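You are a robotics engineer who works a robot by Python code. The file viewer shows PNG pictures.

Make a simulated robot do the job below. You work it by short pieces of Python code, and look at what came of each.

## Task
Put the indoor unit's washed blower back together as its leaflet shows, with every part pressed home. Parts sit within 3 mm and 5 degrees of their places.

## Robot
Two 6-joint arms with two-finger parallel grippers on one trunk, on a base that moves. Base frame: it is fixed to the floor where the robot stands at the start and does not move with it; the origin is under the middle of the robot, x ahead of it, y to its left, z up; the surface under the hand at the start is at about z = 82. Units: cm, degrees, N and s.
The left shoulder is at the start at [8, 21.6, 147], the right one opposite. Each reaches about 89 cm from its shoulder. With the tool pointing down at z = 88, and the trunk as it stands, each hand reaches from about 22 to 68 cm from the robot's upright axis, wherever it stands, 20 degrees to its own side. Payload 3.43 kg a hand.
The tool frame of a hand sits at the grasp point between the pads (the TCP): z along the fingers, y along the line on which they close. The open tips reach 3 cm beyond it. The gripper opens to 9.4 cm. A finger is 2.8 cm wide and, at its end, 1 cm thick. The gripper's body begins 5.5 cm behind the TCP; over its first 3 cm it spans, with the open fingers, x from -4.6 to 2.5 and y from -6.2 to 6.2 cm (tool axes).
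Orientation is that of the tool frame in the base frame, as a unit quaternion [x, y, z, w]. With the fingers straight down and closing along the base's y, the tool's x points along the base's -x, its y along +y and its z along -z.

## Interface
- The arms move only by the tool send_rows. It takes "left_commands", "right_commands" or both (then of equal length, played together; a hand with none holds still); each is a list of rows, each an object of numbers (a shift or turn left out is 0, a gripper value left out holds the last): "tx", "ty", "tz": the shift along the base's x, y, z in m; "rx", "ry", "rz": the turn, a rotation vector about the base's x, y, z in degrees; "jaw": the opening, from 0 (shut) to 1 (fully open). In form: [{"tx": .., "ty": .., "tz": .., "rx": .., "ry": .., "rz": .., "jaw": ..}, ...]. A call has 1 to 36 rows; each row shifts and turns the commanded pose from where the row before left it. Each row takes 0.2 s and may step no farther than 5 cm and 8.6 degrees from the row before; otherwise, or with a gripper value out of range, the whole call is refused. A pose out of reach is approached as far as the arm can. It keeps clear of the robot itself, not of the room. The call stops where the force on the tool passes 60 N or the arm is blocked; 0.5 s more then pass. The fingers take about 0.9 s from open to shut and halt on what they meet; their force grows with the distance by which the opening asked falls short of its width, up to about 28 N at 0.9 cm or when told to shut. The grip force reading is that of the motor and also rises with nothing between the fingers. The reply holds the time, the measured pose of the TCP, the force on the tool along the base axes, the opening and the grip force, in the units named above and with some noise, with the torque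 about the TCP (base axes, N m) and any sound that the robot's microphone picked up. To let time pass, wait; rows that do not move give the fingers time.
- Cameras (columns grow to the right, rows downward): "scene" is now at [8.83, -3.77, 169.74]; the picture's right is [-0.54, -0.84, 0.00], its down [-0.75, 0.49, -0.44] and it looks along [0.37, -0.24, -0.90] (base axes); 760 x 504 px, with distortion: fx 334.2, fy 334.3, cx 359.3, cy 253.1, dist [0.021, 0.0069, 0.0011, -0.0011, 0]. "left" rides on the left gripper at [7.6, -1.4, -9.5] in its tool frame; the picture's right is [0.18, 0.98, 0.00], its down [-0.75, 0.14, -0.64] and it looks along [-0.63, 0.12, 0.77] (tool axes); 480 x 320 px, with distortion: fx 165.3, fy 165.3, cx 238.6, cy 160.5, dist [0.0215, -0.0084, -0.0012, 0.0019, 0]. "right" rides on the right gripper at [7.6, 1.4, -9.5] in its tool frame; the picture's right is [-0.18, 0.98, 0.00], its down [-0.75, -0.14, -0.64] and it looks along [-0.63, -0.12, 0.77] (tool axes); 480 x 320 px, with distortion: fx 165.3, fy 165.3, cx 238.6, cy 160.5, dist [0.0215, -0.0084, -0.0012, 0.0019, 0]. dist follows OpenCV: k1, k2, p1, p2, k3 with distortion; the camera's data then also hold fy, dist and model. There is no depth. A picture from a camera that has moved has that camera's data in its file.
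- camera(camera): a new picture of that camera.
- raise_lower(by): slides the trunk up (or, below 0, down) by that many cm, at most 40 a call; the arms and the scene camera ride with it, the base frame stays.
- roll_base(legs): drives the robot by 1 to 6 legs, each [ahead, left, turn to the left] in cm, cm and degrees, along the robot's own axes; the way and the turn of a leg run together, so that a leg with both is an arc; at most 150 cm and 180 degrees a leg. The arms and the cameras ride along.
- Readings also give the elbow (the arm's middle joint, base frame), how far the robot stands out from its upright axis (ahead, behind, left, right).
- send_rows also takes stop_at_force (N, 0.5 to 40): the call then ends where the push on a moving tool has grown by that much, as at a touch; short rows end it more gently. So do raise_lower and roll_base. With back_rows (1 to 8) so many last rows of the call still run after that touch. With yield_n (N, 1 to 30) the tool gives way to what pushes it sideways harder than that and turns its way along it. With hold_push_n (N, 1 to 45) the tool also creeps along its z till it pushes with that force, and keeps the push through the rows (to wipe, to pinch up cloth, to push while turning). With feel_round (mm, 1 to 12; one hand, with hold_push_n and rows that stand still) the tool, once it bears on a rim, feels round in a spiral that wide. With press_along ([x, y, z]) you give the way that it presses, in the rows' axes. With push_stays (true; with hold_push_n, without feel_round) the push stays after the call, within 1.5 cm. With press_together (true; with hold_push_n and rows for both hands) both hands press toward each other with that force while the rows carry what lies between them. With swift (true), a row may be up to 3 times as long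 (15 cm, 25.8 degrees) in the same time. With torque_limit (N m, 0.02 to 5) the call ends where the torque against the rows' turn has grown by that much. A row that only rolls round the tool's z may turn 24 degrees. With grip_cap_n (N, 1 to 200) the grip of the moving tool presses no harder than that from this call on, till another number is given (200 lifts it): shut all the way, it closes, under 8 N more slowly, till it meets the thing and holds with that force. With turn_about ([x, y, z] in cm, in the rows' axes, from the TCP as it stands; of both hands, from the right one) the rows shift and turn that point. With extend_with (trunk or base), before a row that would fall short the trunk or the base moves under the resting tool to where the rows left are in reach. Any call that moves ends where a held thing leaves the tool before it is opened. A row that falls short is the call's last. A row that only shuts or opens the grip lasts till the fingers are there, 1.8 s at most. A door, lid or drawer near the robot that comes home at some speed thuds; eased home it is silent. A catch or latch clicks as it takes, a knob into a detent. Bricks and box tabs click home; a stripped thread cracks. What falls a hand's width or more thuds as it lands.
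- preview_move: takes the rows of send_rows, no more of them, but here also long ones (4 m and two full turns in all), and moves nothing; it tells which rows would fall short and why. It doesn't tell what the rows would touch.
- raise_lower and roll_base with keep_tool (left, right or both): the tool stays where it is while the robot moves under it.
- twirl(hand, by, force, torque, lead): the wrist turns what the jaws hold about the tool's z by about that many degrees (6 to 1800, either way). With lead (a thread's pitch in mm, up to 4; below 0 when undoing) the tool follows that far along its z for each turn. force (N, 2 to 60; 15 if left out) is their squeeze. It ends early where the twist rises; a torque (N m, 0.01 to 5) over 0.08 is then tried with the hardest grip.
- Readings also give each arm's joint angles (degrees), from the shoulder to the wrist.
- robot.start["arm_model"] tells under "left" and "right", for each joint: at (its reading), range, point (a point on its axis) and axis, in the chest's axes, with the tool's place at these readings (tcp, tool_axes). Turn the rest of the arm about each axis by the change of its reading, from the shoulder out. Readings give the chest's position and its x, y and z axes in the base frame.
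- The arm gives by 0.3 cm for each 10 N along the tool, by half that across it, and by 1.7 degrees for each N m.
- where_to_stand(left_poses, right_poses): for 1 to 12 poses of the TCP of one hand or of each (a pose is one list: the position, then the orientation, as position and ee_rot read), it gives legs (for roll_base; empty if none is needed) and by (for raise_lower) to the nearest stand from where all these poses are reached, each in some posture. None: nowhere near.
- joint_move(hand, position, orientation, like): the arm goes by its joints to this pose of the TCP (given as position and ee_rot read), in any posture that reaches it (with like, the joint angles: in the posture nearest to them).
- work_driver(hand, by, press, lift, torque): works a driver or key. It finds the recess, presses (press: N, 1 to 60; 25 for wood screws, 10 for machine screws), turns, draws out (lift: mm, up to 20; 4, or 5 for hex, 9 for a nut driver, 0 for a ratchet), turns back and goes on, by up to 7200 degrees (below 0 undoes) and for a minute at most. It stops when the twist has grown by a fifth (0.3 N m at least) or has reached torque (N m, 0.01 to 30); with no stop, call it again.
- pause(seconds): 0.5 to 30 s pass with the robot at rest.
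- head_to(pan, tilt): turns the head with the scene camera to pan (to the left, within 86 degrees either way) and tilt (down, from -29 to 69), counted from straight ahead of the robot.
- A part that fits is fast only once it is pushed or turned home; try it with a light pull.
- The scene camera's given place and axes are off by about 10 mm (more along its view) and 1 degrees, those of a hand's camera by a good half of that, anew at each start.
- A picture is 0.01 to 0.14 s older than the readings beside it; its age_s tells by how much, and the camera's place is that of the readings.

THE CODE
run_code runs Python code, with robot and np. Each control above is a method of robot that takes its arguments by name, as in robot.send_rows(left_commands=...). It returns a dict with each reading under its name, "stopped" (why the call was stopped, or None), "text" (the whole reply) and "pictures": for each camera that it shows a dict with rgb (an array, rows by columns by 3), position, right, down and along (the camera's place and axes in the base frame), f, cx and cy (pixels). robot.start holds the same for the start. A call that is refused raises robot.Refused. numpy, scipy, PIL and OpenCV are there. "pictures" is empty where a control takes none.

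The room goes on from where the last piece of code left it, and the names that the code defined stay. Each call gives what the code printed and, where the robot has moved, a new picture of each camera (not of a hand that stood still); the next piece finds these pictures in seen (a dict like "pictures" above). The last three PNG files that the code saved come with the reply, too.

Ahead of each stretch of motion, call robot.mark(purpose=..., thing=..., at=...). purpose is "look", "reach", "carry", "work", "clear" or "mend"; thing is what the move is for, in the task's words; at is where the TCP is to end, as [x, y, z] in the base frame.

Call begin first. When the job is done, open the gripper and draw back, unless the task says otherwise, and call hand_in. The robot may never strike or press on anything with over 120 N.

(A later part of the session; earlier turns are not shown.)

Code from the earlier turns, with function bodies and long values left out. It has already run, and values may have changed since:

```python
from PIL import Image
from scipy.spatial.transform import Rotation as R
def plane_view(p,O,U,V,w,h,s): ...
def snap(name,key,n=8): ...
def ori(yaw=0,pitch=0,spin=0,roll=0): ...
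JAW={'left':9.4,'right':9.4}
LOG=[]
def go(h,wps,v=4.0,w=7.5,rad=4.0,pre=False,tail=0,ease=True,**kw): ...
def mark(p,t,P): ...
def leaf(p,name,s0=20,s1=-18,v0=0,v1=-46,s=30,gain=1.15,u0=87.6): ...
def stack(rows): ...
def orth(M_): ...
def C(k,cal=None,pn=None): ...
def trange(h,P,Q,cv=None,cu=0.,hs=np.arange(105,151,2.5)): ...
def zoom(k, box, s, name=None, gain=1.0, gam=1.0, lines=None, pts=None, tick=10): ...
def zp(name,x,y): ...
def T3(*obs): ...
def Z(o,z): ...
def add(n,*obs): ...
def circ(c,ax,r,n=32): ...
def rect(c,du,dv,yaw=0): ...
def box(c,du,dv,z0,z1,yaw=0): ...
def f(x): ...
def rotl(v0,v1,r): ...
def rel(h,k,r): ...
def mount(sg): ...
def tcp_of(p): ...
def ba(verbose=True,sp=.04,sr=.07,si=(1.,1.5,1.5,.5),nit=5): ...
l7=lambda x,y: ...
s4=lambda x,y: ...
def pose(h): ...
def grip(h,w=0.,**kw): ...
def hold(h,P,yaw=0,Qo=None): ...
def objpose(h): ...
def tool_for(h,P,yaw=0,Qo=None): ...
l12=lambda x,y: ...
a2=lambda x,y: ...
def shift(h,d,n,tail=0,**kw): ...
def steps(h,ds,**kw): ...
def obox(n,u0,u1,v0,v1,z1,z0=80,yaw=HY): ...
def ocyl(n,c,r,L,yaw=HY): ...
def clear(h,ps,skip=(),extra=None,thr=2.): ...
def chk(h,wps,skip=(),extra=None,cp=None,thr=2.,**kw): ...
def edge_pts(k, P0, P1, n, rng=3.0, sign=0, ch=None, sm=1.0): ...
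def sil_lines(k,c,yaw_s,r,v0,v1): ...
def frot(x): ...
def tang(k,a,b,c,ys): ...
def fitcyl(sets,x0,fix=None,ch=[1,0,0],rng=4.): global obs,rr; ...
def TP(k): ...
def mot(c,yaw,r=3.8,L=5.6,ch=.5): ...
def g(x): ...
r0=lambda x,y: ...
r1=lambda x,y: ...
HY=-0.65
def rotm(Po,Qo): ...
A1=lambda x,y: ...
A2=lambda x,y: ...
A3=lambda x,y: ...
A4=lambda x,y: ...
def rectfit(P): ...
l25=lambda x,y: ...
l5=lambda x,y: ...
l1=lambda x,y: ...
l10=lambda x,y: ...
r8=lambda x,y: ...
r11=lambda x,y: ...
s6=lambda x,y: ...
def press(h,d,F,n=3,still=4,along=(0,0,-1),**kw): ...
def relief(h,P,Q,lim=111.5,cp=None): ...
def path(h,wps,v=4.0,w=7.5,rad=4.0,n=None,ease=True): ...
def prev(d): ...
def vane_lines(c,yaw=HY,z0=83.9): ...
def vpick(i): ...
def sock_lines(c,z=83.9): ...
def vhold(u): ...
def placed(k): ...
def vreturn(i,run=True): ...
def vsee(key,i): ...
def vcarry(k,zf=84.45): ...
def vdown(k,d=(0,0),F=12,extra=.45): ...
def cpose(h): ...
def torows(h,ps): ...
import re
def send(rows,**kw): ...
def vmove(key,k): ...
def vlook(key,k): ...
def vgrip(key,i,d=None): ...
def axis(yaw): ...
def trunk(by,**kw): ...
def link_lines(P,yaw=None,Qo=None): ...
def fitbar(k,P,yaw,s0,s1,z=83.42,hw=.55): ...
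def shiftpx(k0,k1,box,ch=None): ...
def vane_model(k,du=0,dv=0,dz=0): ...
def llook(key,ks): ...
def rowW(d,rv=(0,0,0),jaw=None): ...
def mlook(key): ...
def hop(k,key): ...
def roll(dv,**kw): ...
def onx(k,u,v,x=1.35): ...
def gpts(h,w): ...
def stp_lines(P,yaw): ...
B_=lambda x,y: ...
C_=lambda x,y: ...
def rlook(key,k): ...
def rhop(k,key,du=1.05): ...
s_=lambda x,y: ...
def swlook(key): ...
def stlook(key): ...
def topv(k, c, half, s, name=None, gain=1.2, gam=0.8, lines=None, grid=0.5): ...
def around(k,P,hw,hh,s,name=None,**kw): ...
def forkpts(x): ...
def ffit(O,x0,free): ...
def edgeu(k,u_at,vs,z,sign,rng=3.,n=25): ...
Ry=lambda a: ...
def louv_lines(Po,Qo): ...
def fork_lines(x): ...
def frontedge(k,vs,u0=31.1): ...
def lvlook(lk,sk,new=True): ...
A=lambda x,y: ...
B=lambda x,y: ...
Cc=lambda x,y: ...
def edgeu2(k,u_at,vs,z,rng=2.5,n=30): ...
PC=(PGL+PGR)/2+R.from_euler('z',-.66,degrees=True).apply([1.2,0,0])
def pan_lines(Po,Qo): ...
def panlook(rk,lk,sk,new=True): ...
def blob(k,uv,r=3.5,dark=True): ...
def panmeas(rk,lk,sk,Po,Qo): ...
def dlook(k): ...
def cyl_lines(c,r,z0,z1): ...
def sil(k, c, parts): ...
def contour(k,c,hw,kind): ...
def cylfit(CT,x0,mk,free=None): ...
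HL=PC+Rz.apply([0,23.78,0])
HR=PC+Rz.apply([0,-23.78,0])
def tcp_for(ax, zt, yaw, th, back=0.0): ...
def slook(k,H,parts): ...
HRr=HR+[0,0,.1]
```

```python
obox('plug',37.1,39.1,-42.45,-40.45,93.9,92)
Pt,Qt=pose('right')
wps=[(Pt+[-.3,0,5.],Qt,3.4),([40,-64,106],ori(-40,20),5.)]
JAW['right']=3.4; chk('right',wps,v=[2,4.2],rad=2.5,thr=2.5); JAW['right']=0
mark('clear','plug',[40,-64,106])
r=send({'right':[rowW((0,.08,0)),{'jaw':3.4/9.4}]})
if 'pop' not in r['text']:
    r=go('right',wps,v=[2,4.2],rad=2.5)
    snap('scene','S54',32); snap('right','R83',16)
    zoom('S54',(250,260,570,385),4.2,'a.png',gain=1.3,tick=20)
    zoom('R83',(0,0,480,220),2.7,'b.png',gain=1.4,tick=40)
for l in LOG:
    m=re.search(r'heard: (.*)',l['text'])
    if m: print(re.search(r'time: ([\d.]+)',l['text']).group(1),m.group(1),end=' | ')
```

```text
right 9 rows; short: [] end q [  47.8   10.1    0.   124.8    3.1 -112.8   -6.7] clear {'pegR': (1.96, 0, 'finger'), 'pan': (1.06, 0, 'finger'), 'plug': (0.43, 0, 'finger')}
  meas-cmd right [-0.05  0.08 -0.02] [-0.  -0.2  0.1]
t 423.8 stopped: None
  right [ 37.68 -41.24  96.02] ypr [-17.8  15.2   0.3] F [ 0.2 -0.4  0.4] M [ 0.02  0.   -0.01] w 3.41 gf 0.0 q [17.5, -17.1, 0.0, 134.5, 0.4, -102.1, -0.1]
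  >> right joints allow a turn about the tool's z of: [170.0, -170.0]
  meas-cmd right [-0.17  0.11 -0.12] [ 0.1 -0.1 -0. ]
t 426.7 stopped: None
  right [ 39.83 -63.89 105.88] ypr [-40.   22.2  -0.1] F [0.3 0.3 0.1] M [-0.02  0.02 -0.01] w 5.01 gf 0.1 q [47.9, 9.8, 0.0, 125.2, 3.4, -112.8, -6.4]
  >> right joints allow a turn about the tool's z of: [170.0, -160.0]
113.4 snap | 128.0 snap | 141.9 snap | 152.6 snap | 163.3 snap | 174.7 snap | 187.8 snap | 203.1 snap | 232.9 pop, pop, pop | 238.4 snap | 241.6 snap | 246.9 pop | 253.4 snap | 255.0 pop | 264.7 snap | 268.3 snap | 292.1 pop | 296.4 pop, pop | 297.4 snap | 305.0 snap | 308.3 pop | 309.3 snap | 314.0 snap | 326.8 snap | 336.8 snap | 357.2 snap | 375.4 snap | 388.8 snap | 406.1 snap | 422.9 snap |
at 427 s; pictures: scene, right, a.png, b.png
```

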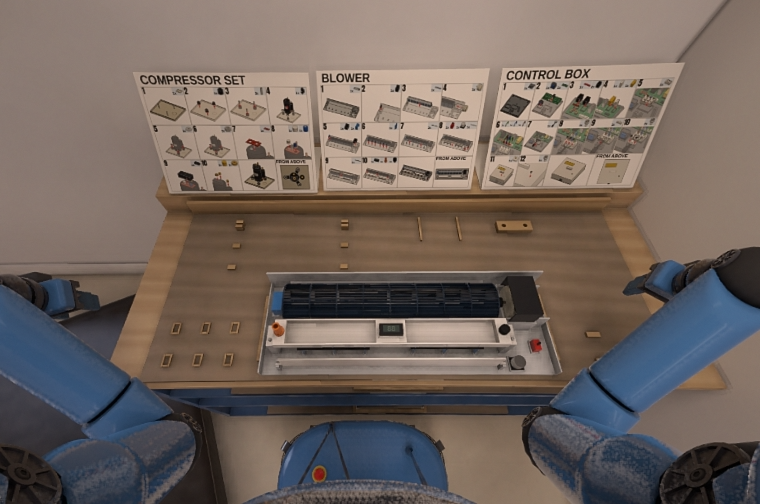

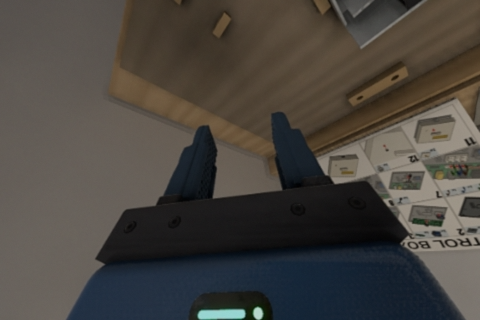

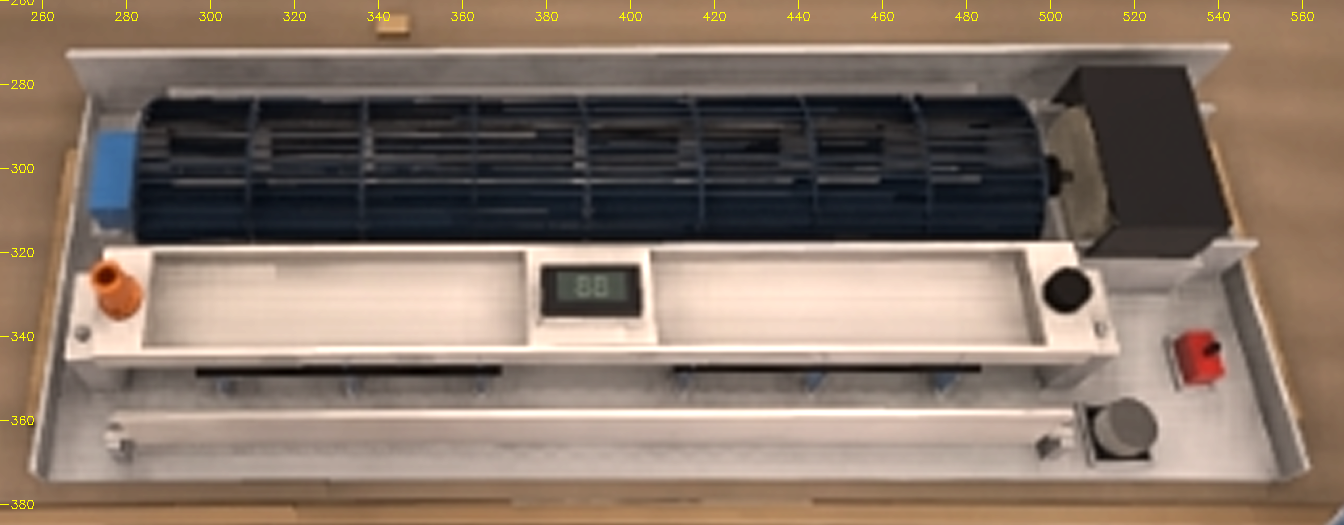

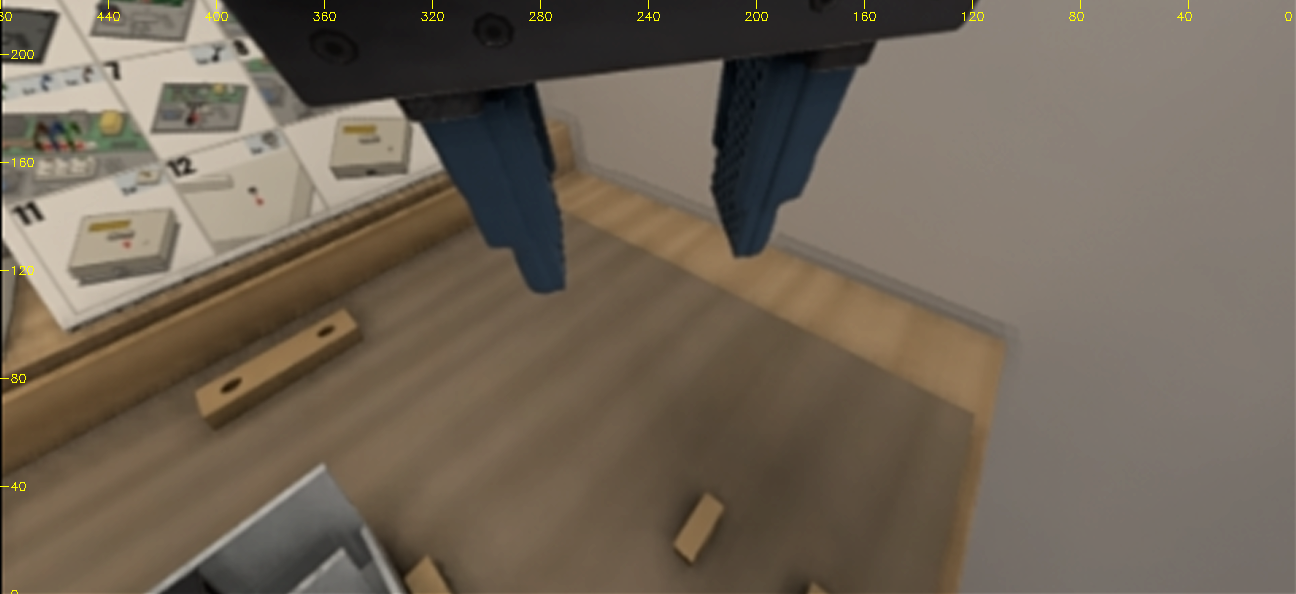

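```python
Qi=R.from_euler('z',-.66,degrees=True)
LL=louv_lines(np.array([33.11,-17.72,86.25]),Qi)+pan_lines(np.array([PC[0],PC[1],90.2]),Qi)+[rect([PC[0],PC[1],93.85],2.3,4.8,HY)]+cyl_lines(HL,.8,92.9,95.8)+cyl_lines(HR,.97,92.25,93.75)+cyl_lines([33.2,-46.16],1.25,84.5,86.4)
a=zoom('S54',(255,265,410,382),8,'x',gain=1.3,lines=LL,tick=20); b=zoom('S54',(410,265,565,382),8,'x',gain=1.3,lines=LL,tick=20)
Image.fromarray(a).save('a.png'); Image.fromarray(b).save('b.png')
t=plane_view(C('S54'),np.array([56,14,89.]),[0,-1,0],[-1,0,0],72,28,15); t=np.clip(t*1.3,0,255).astype(np.uint8)
lf=leaf(C('L4'),None,s0=-9.6,s1=-13.6,v0=-32.2,v1=-41.4,s=117,gain=1.1)
Image.fromarray(stack([[t],[lf]])).save('c.png')
```

```text
at 427 s; pictures: a.png, b.png, c.png
```

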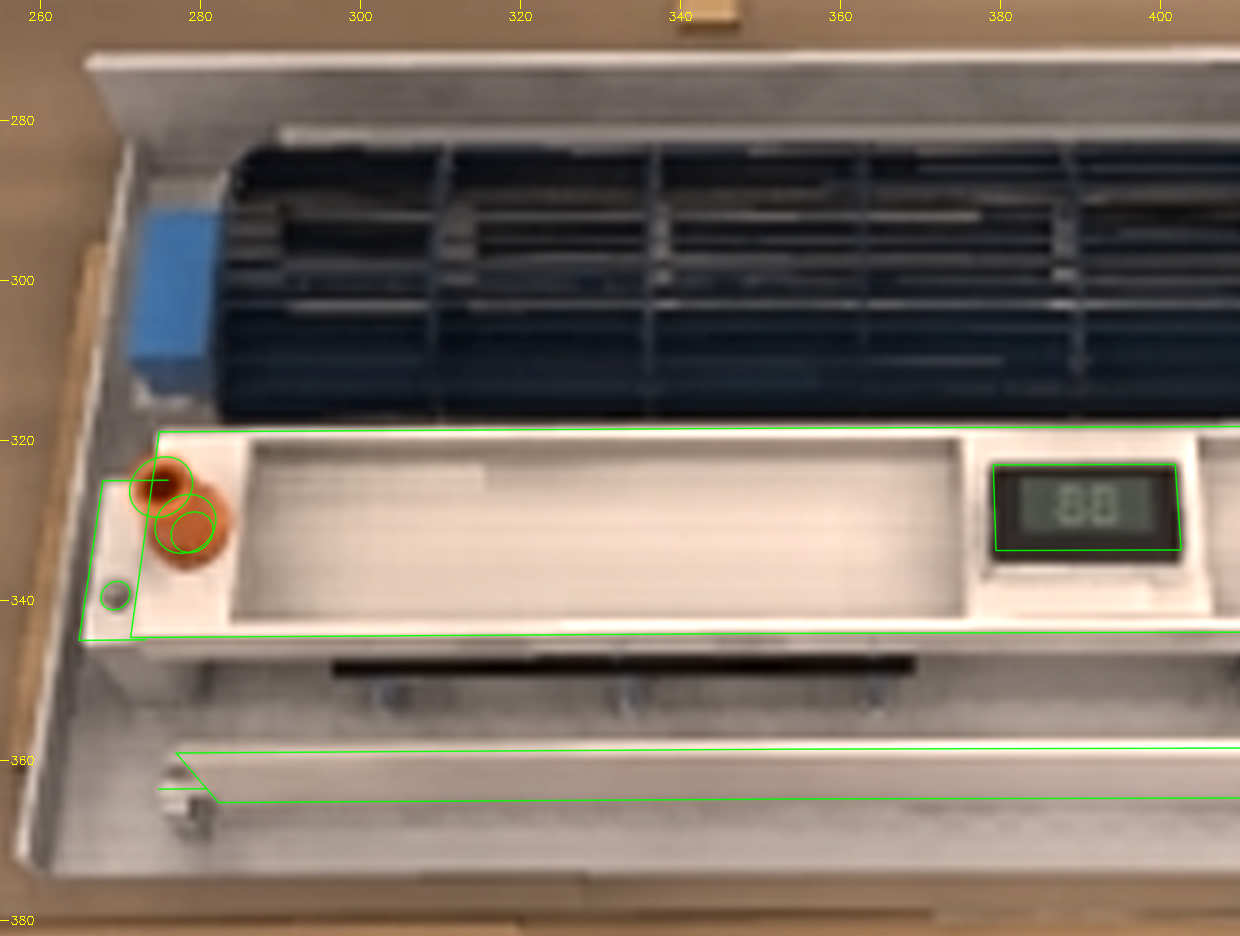

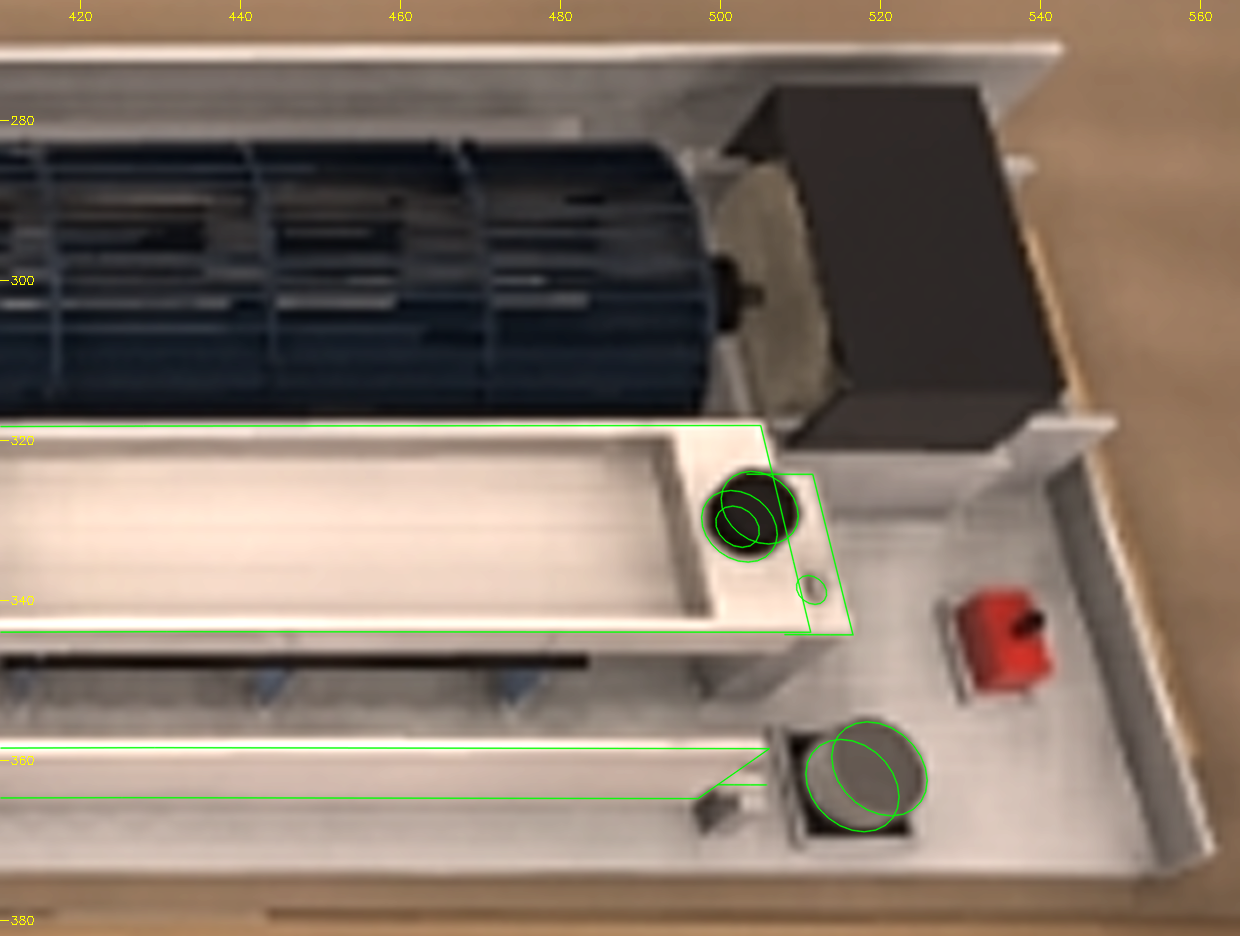

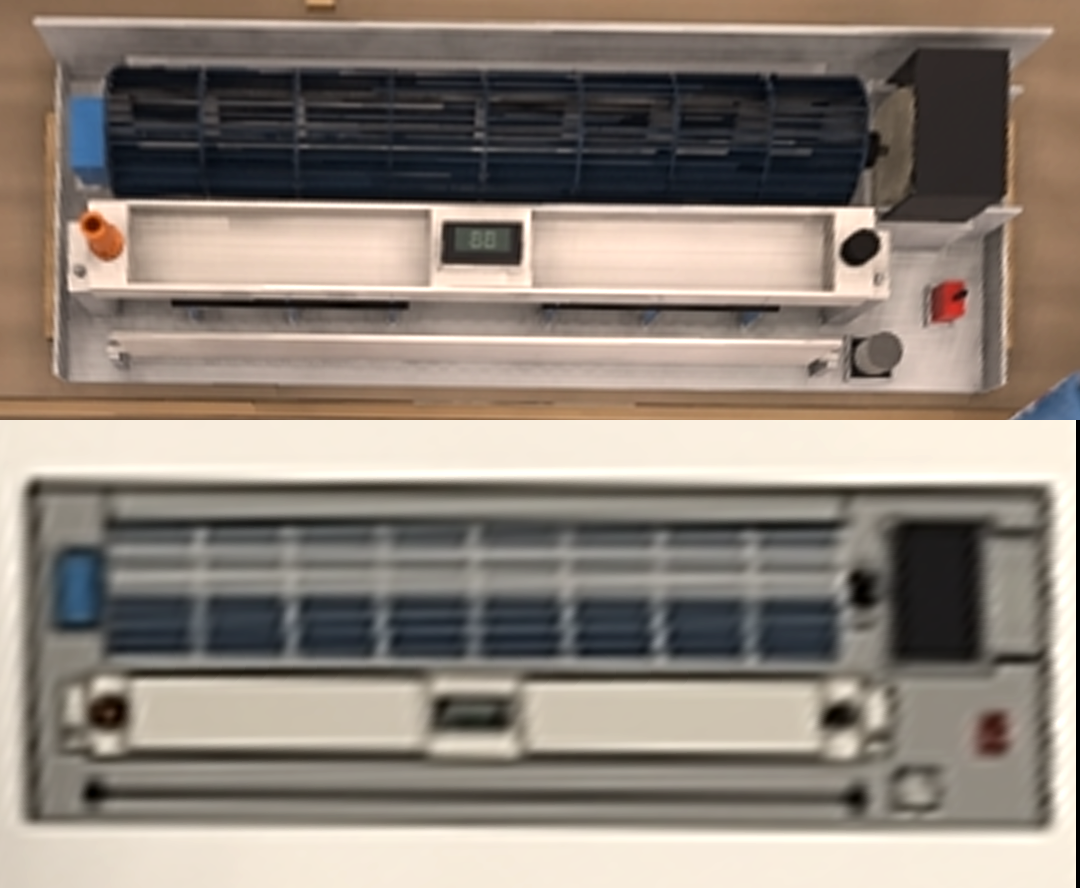

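Request:
hand_in()

```text
Handed in.
```

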